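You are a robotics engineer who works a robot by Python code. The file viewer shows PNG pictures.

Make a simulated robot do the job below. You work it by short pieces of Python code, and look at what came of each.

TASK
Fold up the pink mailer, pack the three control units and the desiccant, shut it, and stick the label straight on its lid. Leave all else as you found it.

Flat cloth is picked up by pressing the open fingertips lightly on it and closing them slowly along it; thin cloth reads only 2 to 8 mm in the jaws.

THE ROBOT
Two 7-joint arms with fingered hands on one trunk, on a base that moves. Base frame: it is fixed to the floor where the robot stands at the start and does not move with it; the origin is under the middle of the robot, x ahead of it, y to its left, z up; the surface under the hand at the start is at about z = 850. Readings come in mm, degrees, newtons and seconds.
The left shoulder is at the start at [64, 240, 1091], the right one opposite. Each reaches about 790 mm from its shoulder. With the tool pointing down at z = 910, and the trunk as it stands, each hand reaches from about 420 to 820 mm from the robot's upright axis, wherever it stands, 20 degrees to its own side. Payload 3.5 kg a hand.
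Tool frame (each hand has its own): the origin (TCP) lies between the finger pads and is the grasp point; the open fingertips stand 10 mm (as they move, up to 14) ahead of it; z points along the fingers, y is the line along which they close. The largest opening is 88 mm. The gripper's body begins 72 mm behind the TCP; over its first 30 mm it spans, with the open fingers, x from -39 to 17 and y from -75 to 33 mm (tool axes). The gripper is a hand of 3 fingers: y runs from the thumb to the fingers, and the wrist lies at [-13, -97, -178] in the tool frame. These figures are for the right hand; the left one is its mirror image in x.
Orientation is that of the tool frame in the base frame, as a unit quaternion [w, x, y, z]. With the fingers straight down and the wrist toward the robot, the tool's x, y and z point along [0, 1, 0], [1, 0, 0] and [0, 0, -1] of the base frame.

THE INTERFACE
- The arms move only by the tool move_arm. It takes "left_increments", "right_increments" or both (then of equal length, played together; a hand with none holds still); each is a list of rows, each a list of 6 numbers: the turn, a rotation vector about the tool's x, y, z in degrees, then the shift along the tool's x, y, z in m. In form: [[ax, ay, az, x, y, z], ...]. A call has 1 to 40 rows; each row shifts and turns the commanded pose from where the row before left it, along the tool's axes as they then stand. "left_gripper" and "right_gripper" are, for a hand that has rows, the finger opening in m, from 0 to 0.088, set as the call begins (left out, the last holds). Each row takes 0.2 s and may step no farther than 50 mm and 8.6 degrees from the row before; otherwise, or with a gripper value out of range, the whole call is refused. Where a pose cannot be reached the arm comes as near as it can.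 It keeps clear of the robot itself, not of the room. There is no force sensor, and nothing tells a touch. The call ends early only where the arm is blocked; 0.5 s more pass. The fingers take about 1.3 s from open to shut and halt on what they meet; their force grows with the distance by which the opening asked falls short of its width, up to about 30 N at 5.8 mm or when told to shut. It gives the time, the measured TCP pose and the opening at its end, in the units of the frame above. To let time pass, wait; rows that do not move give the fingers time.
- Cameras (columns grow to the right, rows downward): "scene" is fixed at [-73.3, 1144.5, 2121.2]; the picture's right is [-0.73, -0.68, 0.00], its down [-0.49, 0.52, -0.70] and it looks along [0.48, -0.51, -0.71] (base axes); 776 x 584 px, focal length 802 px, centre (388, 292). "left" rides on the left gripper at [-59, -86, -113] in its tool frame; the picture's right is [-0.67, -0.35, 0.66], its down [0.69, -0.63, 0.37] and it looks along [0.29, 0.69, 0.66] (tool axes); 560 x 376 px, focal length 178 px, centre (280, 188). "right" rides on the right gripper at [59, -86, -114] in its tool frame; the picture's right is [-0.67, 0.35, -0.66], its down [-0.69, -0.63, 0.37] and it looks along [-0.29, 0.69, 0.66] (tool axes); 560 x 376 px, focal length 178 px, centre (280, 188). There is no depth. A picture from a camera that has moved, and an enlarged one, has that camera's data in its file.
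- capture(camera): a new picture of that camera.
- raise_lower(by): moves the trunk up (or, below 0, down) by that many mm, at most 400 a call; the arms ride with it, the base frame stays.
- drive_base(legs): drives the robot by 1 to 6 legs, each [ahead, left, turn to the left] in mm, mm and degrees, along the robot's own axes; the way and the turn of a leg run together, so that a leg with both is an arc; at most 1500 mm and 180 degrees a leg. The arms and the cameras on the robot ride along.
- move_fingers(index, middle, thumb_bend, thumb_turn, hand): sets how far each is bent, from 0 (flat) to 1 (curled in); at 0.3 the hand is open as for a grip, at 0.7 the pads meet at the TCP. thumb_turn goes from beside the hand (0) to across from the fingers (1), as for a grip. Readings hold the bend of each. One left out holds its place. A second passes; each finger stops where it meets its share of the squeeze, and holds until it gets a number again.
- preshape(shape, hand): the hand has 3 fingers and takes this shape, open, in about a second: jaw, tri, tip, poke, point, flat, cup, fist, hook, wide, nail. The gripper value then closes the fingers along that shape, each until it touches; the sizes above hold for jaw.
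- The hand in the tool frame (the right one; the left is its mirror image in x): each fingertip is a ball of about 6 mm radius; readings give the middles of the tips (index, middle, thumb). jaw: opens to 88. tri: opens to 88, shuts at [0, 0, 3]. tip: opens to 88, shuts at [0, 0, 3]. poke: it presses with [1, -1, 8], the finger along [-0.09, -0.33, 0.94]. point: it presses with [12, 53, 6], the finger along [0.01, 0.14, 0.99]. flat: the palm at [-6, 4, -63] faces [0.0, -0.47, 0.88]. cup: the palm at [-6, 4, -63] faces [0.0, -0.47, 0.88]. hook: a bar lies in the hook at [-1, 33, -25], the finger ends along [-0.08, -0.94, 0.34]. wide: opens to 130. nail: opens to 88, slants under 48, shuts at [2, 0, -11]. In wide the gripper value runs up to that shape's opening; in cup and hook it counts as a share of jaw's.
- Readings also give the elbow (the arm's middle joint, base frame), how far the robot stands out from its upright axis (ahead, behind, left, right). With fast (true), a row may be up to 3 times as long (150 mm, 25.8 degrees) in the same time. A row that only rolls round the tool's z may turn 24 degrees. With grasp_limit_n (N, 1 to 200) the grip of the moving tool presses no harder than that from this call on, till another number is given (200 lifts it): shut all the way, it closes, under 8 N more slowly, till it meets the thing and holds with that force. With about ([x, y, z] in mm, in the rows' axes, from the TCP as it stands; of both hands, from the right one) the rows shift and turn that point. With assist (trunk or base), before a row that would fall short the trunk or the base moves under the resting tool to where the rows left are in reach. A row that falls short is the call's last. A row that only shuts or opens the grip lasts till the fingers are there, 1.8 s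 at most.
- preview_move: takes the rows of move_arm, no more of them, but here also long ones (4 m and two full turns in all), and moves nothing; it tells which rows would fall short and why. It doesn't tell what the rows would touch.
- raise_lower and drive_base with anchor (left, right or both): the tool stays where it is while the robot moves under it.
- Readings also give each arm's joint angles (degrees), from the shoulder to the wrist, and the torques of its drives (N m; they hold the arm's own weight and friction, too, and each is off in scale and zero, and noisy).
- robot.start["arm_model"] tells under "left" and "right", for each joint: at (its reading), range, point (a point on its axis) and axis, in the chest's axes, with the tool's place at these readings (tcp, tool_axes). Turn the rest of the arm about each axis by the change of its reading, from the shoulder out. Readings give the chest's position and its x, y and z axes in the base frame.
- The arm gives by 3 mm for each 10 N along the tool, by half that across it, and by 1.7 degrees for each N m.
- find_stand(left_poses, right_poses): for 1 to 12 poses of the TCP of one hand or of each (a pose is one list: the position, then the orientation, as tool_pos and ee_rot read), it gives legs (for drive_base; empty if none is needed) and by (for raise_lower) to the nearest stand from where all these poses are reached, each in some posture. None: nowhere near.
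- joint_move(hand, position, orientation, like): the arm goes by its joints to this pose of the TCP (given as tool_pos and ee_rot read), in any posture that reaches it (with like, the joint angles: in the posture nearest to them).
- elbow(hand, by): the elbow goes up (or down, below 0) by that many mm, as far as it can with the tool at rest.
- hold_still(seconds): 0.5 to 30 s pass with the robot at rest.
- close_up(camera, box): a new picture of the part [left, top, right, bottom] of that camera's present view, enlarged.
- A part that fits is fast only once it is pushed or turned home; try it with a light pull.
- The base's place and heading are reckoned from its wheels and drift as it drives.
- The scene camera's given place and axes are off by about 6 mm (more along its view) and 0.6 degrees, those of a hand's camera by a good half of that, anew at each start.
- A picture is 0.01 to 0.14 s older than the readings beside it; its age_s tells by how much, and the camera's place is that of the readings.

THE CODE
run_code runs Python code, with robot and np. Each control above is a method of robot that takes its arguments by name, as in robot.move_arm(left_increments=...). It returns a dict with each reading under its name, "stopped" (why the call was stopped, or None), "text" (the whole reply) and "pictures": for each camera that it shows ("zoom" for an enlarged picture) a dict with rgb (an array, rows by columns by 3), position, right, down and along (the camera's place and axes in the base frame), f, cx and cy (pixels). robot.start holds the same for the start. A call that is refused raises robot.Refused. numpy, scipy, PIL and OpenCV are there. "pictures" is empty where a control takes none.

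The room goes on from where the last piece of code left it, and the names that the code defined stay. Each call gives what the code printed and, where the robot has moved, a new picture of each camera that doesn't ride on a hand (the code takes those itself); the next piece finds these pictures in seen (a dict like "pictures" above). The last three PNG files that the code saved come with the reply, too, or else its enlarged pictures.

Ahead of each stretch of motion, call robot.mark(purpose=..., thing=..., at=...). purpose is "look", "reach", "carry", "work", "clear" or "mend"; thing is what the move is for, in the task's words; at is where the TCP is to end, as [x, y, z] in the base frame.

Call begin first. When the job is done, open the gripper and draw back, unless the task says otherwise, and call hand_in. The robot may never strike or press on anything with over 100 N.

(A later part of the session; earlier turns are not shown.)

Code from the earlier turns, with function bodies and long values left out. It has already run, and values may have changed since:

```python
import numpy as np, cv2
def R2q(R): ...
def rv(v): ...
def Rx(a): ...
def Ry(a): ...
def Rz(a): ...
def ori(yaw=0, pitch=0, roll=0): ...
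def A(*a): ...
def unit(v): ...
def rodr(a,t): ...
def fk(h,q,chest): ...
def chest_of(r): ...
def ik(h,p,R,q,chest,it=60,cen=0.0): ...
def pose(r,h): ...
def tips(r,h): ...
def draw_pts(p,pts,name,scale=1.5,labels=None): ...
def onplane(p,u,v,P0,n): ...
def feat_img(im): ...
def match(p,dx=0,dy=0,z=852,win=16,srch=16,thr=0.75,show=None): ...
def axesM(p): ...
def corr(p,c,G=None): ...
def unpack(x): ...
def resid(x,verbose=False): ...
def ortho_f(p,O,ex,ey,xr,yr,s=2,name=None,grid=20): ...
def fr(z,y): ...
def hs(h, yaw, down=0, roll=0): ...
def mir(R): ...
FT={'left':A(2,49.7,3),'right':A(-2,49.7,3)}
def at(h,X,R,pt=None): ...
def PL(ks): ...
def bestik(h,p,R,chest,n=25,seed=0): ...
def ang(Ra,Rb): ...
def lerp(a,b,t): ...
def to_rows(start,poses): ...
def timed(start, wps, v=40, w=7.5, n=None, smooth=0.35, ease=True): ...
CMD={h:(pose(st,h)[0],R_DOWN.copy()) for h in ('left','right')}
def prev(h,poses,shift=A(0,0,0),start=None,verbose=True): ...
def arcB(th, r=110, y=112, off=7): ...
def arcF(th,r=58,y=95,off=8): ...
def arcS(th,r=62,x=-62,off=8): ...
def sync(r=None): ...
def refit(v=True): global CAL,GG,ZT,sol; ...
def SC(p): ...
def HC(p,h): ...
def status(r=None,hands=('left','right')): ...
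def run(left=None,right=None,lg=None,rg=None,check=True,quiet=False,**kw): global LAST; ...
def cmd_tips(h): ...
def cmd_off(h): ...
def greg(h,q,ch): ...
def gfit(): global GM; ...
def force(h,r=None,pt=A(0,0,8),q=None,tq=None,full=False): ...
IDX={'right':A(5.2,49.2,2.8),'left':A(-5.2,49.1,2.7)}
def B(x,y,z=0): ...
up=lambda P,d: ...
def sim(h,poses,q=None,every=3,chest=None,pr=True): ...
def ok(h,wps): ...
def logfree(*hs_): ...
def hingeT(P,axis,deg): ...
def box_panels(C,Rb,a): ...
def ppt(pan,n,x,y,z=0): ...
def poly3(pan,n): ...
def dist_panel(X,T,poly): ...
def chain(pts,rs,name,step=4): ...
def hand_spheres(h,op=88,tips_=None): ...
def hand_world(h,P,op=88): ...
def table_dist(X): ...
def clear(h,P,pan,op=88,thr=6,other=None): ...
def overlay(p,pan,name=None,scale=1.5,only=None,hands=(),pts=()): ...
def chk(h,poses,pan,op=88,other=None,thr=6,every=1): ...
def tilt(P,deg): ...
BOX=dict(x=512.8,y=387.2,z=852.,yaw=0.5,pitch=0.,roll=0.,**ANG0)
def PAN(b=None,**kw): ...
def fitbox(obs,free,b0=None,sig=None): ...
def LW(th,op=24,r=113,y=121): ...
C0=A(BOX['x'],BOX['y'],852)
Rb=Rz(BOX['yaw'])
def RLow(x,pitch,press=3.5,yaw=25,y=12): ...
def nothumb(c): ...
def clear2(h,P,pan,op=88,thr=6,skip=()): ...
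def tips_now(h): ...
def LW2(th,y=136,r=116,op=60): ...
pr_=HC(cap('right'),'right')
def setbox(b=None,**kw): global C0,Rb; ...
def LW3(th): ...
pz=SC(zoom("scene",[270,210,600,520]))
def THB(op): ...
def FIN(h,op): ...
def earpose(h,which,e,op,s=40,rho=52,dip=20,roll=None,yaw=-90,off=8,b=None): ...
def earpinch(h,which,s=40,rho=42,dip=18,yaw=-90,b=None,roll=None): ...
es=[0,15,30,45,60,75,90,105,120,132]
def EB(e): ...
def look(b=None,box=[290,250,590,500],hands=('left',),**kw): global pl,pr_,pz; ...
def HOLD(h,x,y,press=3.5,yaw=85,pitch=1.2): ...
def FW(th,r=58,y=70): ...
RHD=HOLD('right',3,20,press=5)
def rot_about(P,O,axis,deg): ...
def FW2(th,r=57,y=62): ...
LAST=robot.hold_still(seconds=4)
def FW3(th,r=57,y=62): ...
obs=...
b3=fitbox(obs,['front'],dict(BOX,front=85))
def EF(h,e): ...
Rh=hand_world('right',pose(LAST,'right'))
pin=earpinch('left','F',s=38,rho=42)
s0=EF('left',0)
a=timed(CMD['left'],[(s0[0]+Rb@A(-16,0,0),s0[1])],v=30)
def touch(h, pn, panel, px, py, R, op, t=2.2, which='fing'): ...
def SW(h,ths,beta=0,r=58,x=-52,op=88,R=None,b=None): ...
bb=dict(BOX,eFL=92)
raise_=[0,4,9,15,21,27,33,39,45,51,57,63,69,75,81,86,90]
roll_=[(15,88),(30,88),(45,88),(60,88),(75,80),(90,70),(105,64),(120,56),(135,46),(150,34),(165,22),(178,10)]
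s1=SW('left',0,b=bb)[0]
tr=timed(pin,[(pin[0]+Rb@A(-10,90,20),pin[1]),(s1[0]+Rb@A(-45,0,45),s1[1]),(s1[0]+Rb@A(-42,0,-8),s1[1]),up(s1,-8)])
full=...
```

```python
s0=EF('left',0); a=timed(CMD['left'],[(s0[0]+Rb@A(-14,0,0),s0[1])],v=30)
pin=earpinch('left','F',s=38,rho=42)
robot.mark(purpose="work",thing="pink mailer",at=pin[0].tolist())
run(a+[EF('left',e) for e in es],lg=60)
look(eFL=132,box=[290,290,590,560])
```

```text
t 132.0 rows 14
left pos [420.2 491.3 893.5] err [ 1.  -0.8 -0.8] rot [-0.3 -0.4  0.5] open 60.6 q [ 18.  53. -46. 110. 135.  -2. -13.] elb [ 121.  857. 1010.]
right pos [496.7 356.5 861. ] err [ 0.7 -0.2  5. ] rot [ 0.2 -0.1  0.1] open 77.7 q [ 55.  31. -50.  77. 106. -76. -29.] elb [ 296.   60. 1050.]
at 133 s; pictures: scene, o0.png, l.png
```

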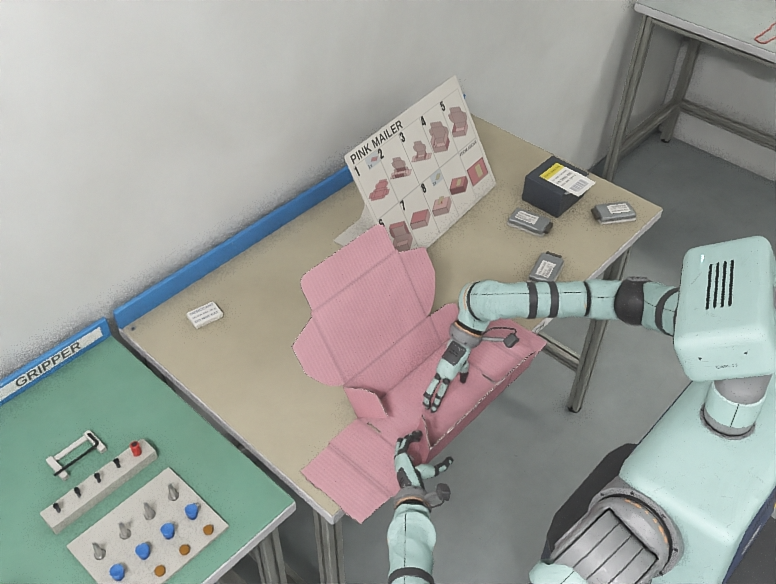

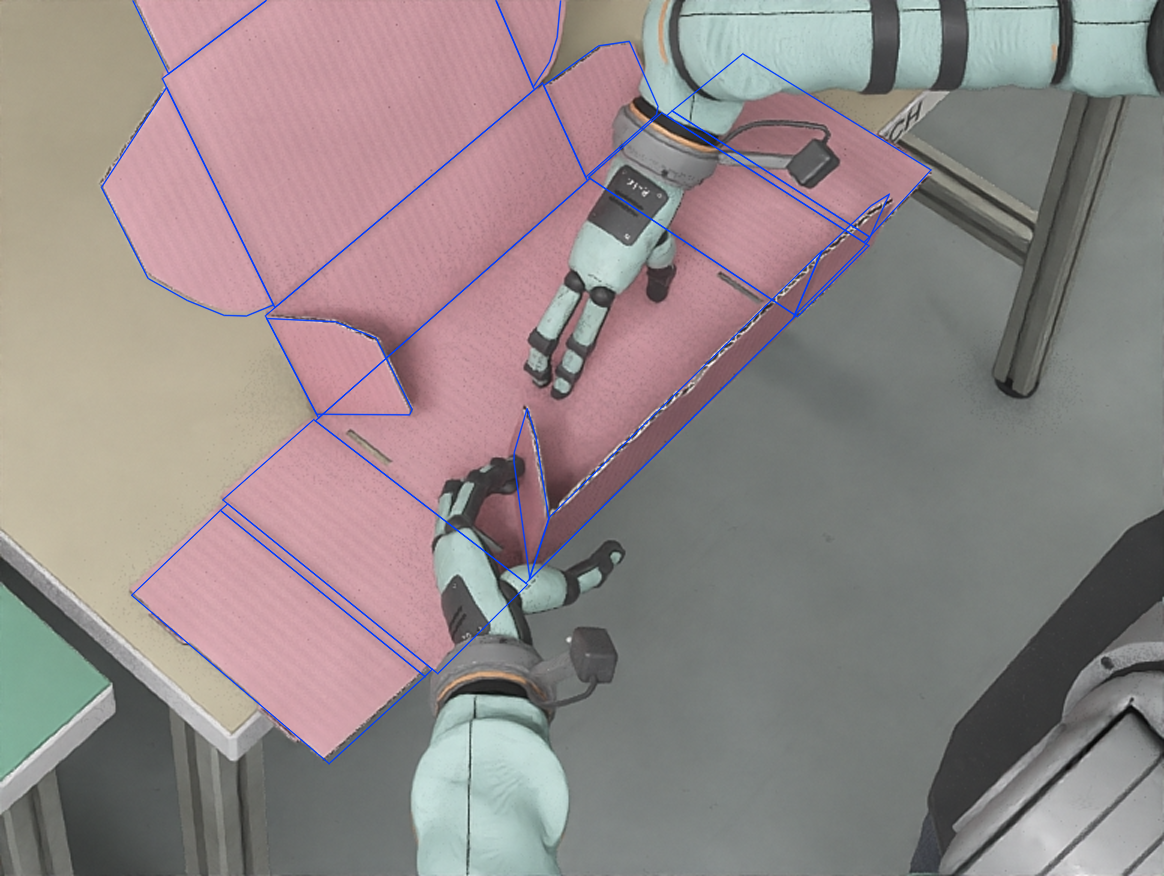

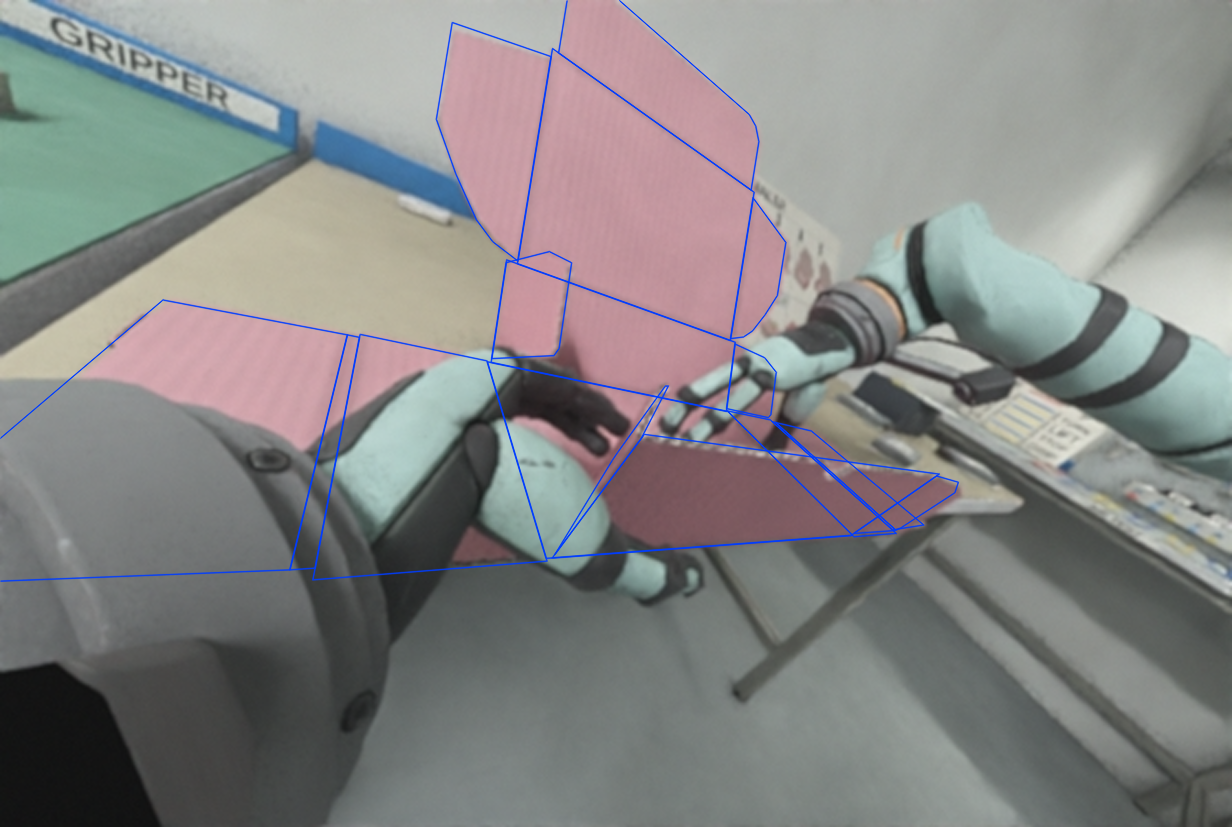

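```python
run(timed(CMD['left'],[pin],n=4)+[pin]*4,lg=5)
LAST=robot.hold_still(seconds=2.5); print(LAST['left_opening'])
s1=SW('left',0,b=bb)[0]
tr=[pin]+timed(pin,[(pin[0]+Rb@A(0,35,10),pin[1],18),(pin[0]+Rb@A(-14,100,22),pin[1],25),(s1[0]+Rb@A(-45,0,48),lerp(pin,s1,0.7)[1]),(s1[0]+Rb@A(-46,0,-9),s1[1]),up(s1,-9)+(25,)])
for i,P in enumerate(tr): 
    c=clear2('left',P,PAN(eFL=90 if i>4 else 150),88,7)
    if c: print(i,c)
print(ok('left',(tr+[SW('left',t,b=bb)[0] for t in raise_]+[SW('left',90,be,op=op,b=bb)[0] for be,op in roll_])[1::2]))
robot.mark(purpose="reach",thing="pink mailer",at=s1[0].tolist())
run(tr,lg=88)
look(eFL=90,box=[290,290,590,560],hands=('left','right'))
```

```text
t 136.9 rows 8
left pos [417.4 471.3 889.1] err [ 0.1 -3.4 -1.6] rot [-0.1 -0.3  0.3] open 23.7 q [ 17.  49. -45. 108. 132.  -3. -16.] elb [116. 838. 991.]
right pos [496.5 356.6 860.9] err [ 0.5 -0.1  4.9] rot [ 0.2 -0.1  0. ] open 77.5 q [ 55.  31. -50.  77. 106. -76. -29.] elb [ 296.   60. 1050.]
12.3
every row is in reach
t 145.7 rows 16
left pos [407.8 623.4 826.5] err [ 0.2 -2.1 -2.7] rot [-0.2 -0.3  0.2] open 82.1 q [-14.  -1.   7.  91. 149. -37. -35.] elb [-39. 627. 902.]
right pos [496.7 356.3 861. ] err [ 0.7 -0.4  5. ] rot [ 0.4 -0.1  0.1] open 78.2 q [ 55.  30. -50.  77. 106. -76. -29.] elb [ 297.   63. 1049.]
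at 147 s; pictures: scene, o0.png, l.png, r.png
```

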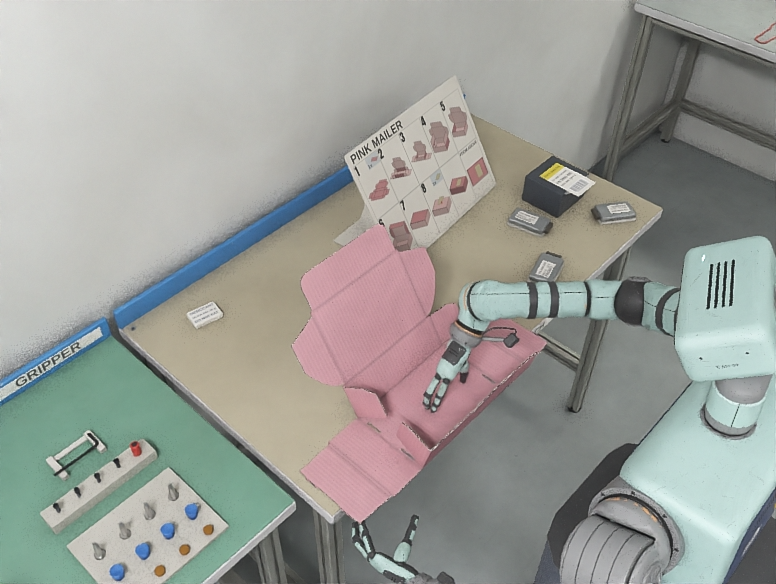

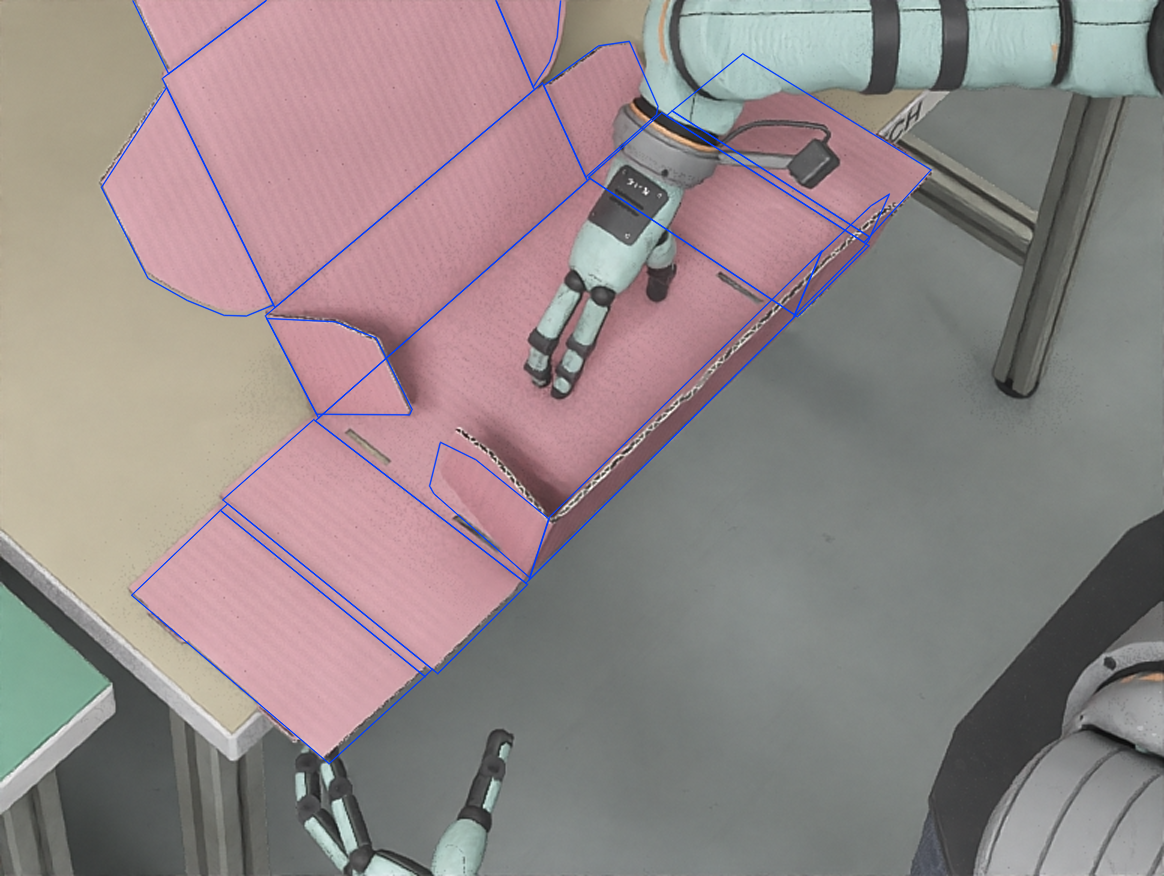

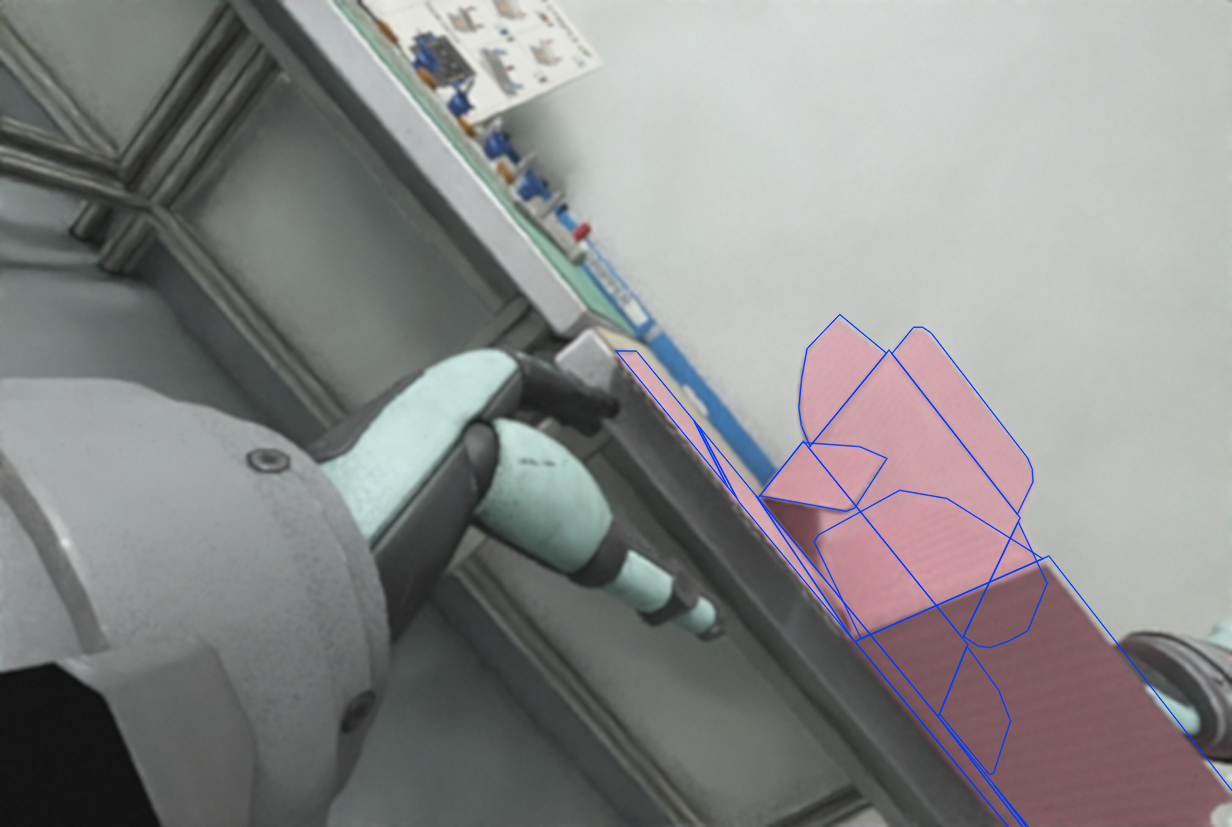

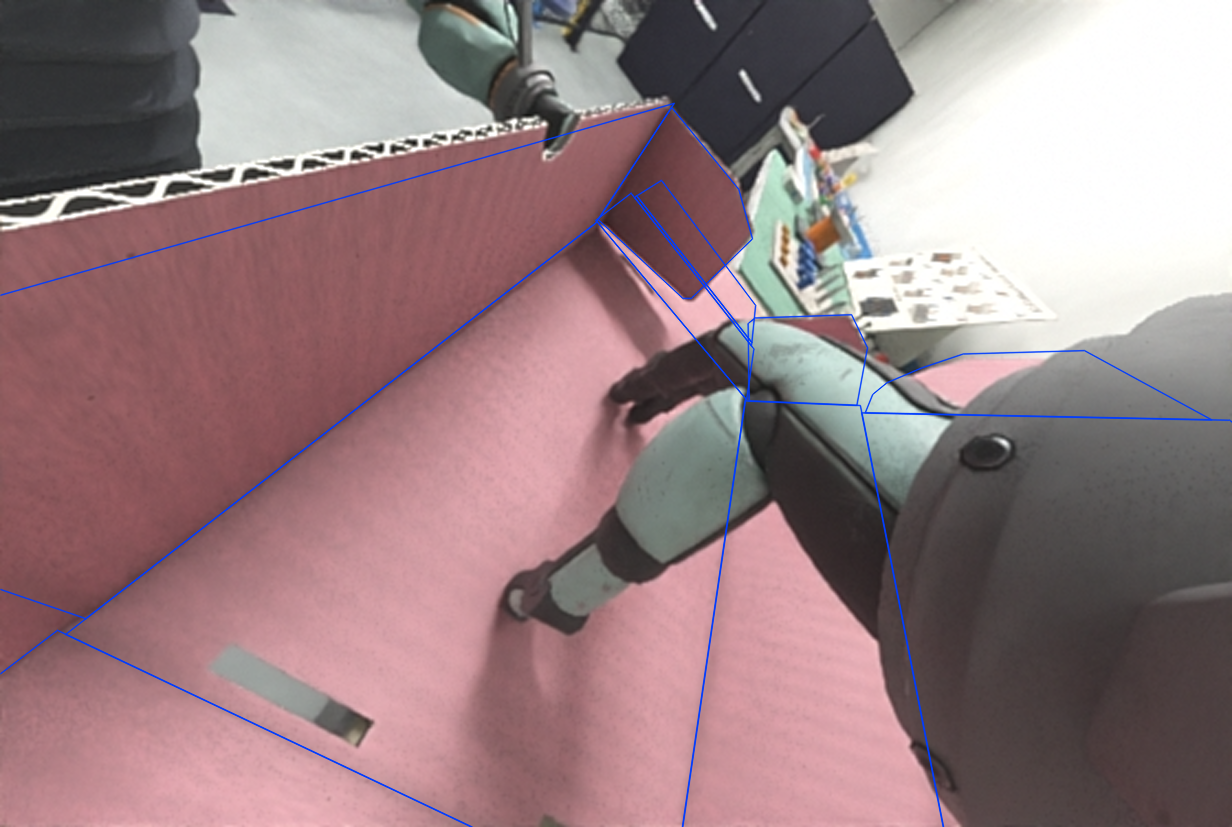

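```python
setbox(front=77,eFL=100)
a=[SW('left',t)[0] for t in raise_]
pp=[CMD['left']]+a; print(max(ang(pp[i][1],pp[i+1][1]) for i in range(len(a))))
a=timed(CMD['left'],a,v=22,w=7.5,smooth=0)
robot.mark(purpose="work",thing="pink mailer",at=SW('left',90,178,op=10,r=50)[0][0].tolist())
run(a)
print(force('right'),force('left',pt=FT['left']),LAST['left_fingertips'])
look(sL=90,box=[290,290,590,560],hands=('left','right'))
```

```text
9.721871228079088
t 151.7 rows 18
left pos [446.  558.4 952.2] err [-0.9 -1.9 -3.6] rot [-0.3 -0.3  0.2] open 82.9 q [ 24.  34.  -7.  84. 150. -95. -52.] elb [168. 787. 973.]
right pos [496.6 356.7 860.9] err [ 0.6 -0.   4.9] rot [ 0.4 -0.   0.1] open 78.1 q [ 55.  31. -50.  77. 106. -76. -29.] elb [ 298.   62. 1049.]
[-0.5 -0.2 10.4] [-0.2  1.2  0.1] [[-5.7, 49.7, 1.6], [9.2, 50.5, 2.7], [0.4, -50.9, 0.5]]
at 153 s; pictures: scene, o0.png, l.png, r.png
```

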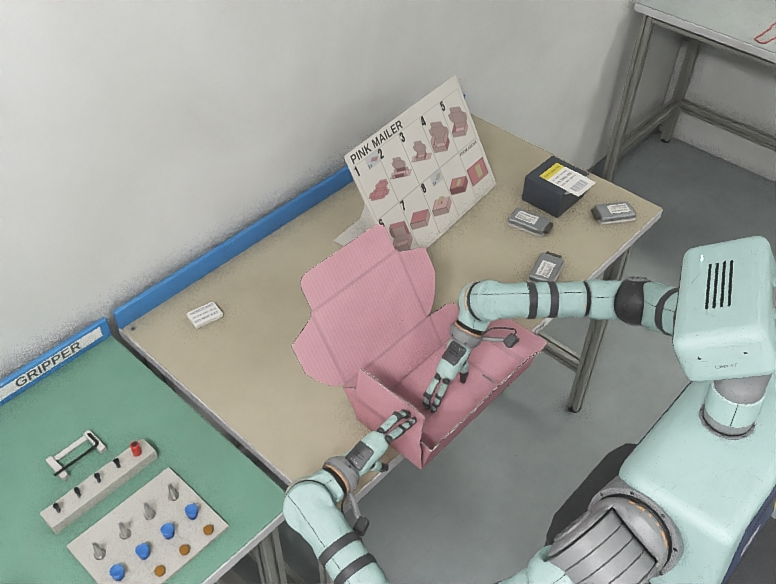

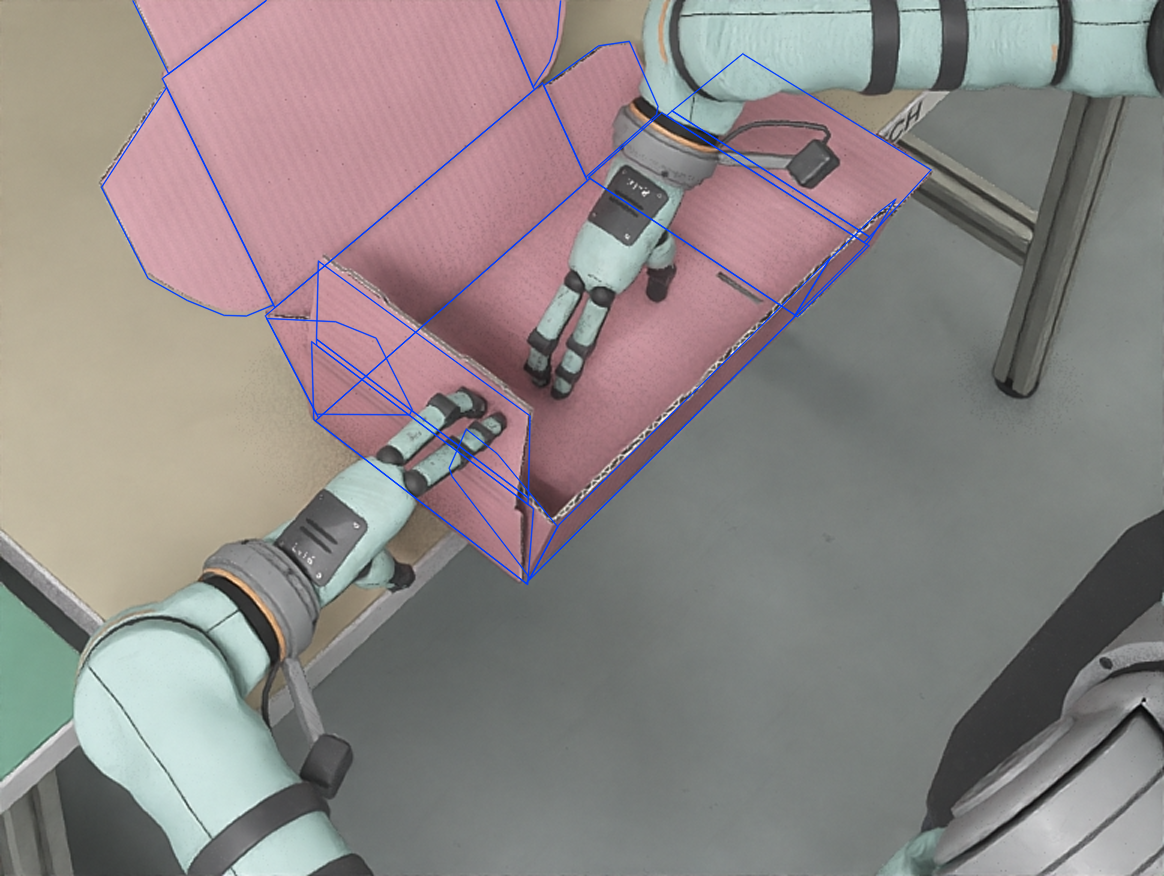

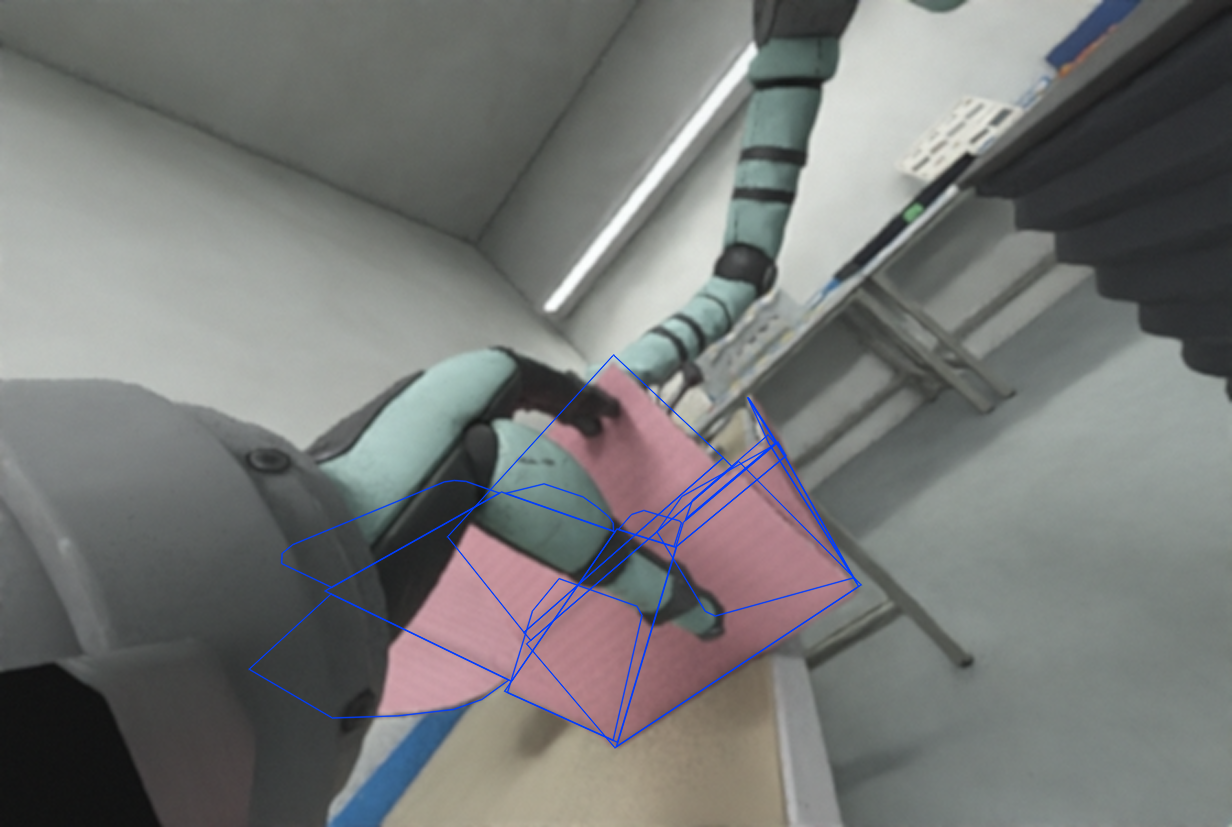

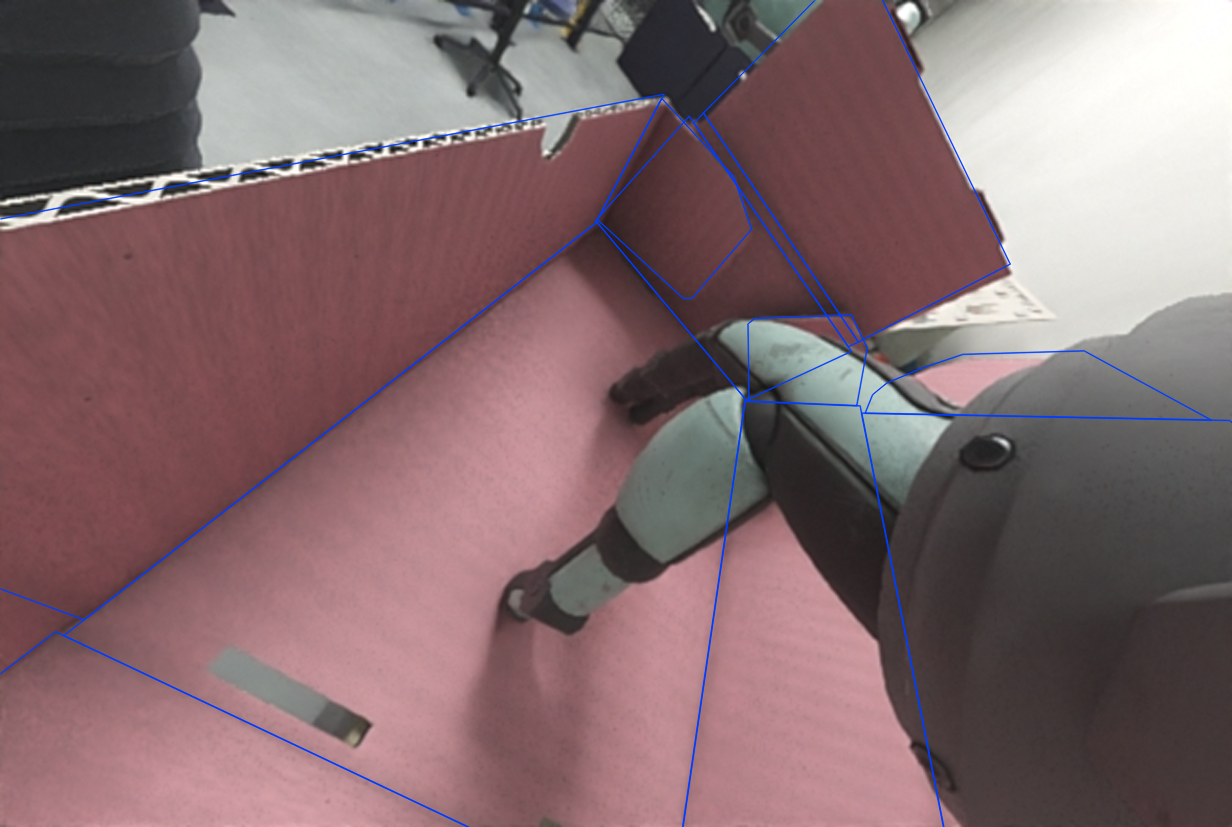

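```python
a=[SW('left',88,be,r=57)[0] for be in (12,22,32,42,52)]
run(a)
print(force('right'),force('left',pt=FT['left']),LAST['left_fingertips'])
look(sL=88,tL=26,iL=26,box=[320,330,500,480],hands=('left','right'))
```

```text
t 156.5 rows 5
left pos [448.7 523.1 953.9] err [ 0.8 -1.8 -1.9] rot [-0.5 -0.5  0.4] open 82.8 q [ 31.  39. -17.  96. 128. -87. -36.] elb [195. 801. 998.]
right pos [496.9 356.7 860.7] err [ 0.9 -0.   4.7] rot [ 0.4 -0.   0.1] open 77.6 q [ 55.  31. -50.  77. 106. -76. -29.] elb [ 298.   62. 1049.]
[ 0.3 -0.6 10.8] [0.4 2.2 2.7] [[-5.7, 49.7, 1.6], [9.2, 50.5, 2.7], [0.4, -50.9, 0.5]]
at 158 s; pictures: scene, o0.png, l.png, r.png
```

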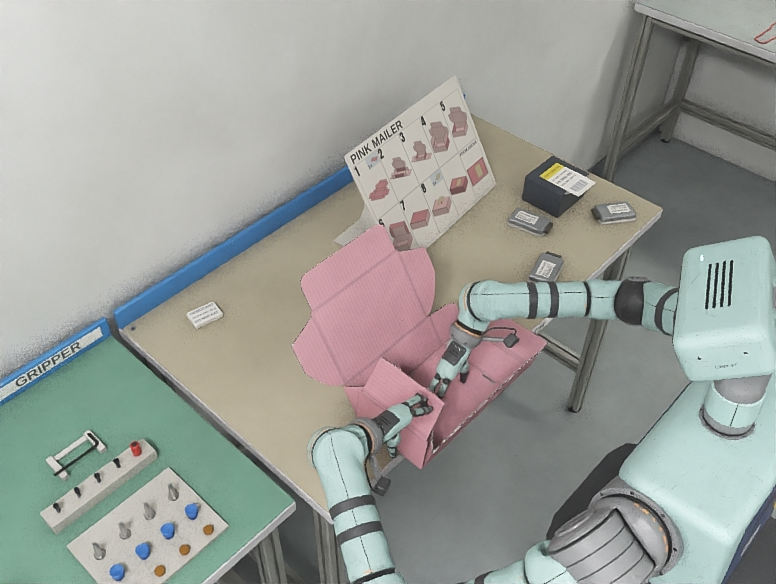

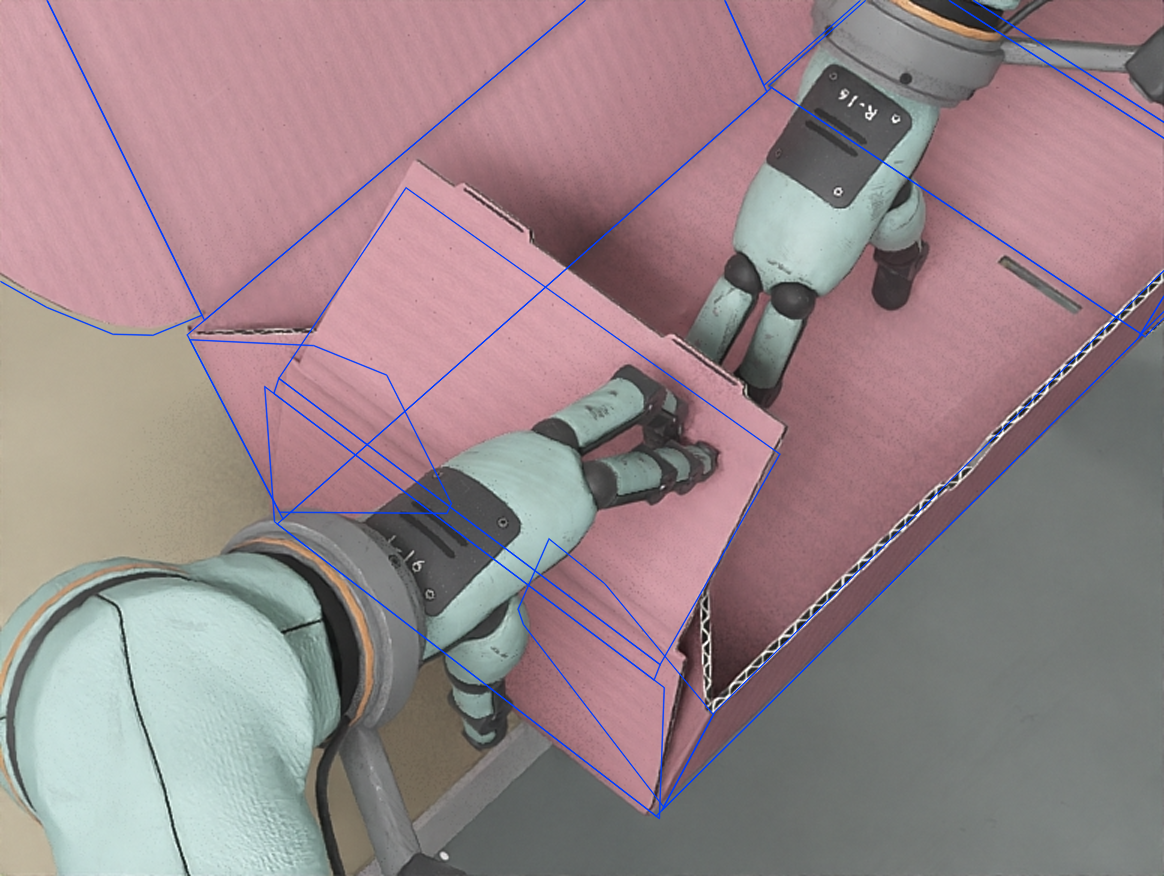

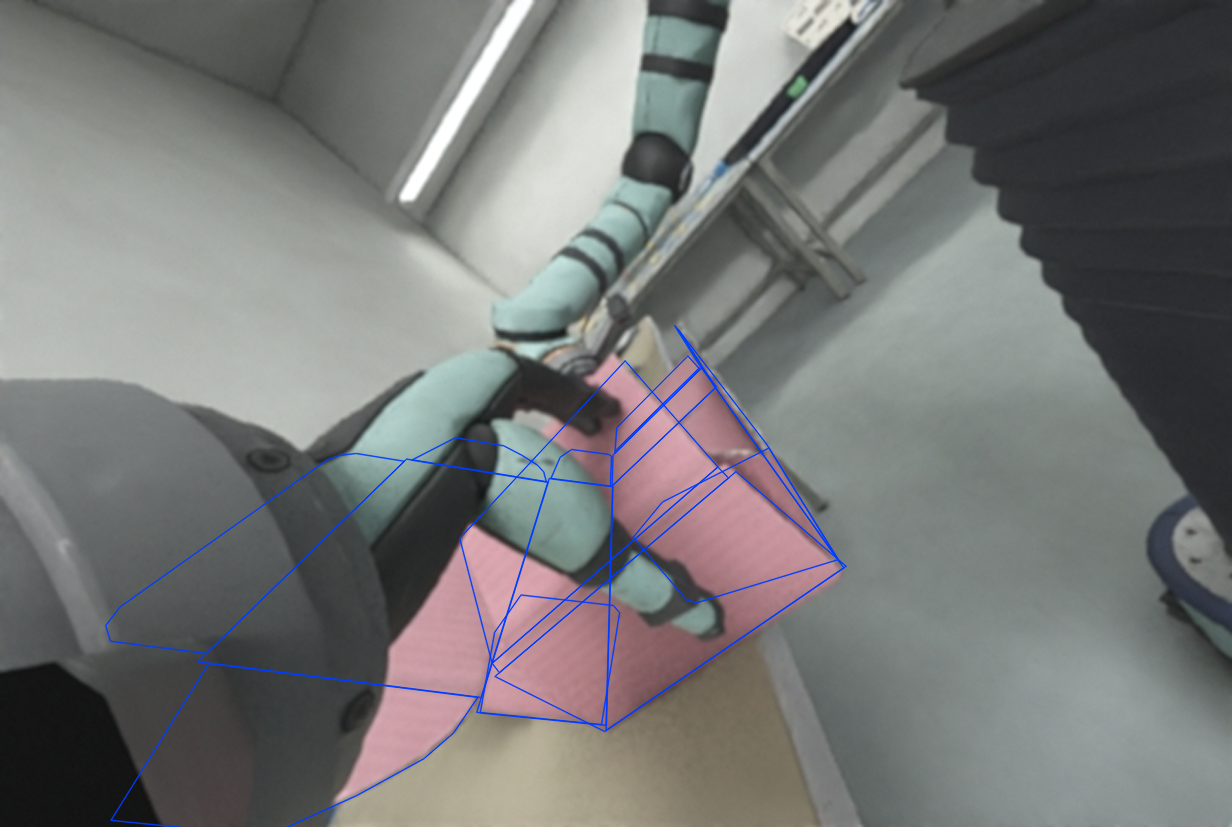

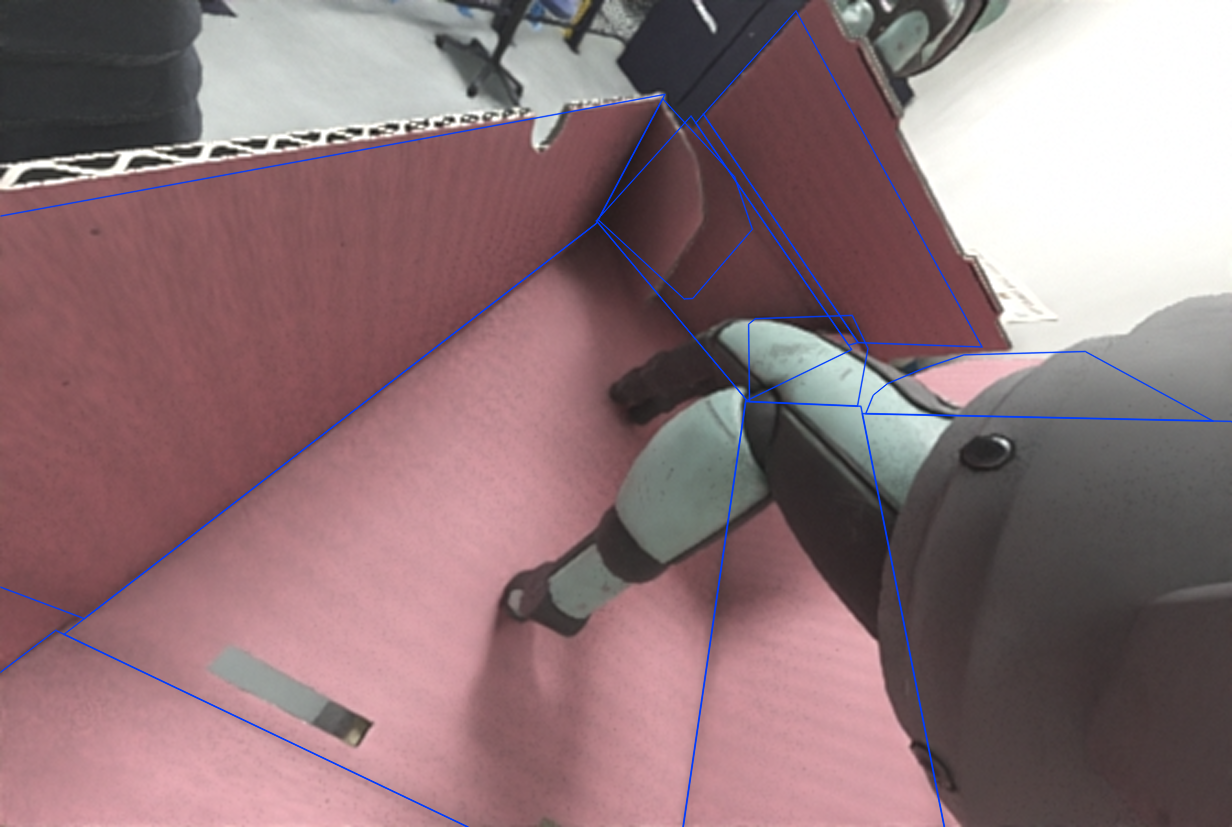

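```python
import inspect
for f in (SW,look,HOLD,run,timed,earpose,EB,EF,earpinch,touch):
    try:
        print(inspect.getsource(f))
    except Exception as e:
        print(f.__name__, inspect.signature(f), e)
print(BOX)
print(status())
look(BOX,hands=('left','right'),sL=95,tL=22,iL=22)
```

```text
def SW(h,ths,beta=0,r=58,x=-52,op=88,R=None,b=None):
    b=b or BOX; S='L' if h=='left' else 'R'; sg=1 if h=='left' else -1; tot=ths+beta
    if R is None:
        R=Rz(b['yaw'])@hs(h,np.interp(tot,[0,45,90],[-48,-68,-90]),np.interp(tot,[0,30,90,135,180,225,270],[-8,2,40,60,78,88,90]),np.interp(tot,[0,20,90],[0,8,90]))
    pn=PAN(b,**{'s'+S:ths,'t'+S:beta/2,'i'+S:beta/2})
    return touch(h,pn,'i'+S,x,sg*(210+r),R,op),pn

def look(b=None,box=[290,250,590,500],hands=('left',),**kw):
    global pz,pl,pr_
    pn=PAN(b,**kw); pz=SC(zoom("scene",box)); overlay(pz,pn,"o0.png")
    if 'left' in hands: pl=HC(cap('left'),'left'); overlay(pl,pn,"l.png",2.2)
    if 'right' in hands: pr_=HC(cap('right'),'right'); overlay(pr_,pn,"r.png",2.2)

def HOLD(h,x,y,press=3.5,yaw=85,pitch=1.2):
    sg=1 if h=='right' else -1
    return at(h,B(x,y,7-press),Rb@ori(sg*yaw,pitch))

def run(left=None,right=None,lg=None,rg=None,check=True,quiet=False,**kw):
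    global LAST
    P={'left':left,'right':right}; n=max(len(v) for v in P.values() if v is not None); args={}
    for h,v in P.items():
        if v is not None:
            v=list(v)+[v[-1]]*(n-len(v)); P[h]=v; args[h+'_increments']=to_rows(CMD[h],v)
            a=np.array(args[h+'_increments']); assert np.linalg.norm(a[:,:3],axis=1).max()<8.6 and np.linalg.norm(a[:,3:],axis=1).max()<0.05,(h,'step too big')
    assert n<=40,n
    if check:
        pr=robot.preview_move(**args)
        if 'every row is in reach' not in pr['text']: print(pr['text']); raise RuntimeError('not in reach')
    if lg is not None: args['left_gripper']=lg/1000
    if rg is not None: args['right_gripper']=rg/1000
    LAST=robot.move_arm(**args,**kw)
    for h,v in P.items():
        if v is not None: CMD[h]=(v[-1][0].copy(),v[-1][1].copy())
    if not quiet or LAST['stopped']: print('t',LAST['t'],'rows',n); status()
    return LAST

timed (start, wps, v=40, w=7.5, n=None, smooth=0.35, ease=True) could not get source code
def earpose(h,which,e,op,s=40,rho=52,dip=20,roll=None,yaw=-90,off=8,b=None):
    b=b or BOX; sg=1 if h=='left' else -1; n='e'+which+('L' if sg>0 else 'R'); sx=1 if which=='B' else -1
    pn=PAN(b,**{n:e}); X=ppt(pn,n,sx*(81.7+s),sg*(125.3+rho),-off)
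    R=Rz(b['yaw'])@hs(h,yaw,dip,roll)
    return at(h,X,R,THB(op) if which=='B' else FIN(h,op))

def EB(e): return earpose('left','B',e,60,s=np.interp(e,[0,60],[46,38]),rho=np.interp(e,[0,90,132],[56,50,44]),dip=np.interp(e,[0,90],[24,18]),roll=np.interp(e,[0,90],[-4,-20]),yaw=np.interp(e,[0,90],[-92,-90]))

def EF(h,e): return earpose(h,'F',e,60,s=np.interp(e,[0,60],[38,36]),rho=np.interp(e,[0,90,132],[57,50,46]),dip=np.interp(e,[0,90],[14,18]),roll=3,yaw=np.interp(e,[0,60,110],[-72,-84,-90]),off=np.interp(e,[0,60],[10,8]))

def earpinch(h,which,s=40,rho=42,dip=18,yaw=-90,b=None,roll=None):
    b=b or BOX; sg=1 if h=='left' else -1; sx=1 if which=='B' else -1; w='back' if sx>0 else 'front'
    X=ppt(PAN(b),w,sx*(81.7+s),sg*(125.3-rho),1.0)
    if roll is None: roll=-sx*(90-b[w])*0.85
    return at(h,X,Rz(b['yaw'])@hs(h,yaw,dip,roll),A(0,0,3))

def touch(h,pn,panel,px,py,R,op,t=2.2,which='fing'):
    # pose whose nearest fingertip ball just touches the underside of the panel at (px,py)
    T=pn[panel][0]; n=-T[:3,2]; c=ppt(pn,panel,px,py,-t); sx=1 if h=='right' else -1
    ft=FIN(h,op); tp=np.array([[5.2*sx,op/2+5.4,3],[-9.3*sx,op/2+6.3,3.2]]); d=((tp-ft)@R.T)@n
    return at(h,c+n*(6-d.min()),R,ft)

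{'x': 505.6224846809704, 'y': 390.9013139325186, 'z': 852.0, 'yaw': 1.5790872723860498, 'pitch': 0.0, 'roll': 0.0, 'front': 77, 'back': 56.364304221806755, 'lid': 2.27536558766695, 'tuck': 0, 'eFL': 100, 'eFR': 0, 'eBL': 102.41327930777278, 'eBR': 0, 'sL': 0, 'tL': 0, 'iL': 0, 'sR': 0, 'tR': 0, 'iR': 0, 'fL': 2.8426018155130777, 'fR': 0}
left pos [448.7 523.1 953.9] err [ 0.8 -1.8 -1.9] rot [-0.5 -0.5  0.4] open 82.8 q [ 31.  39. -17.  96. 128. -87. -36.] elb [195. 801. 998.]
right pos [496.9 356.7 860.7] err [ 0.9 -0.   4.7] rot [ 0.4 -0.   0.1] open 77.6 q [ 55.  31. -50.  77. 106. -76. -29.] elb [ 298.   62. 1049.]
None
at 161 s; pictures: o0.png, l.png, r.png
```

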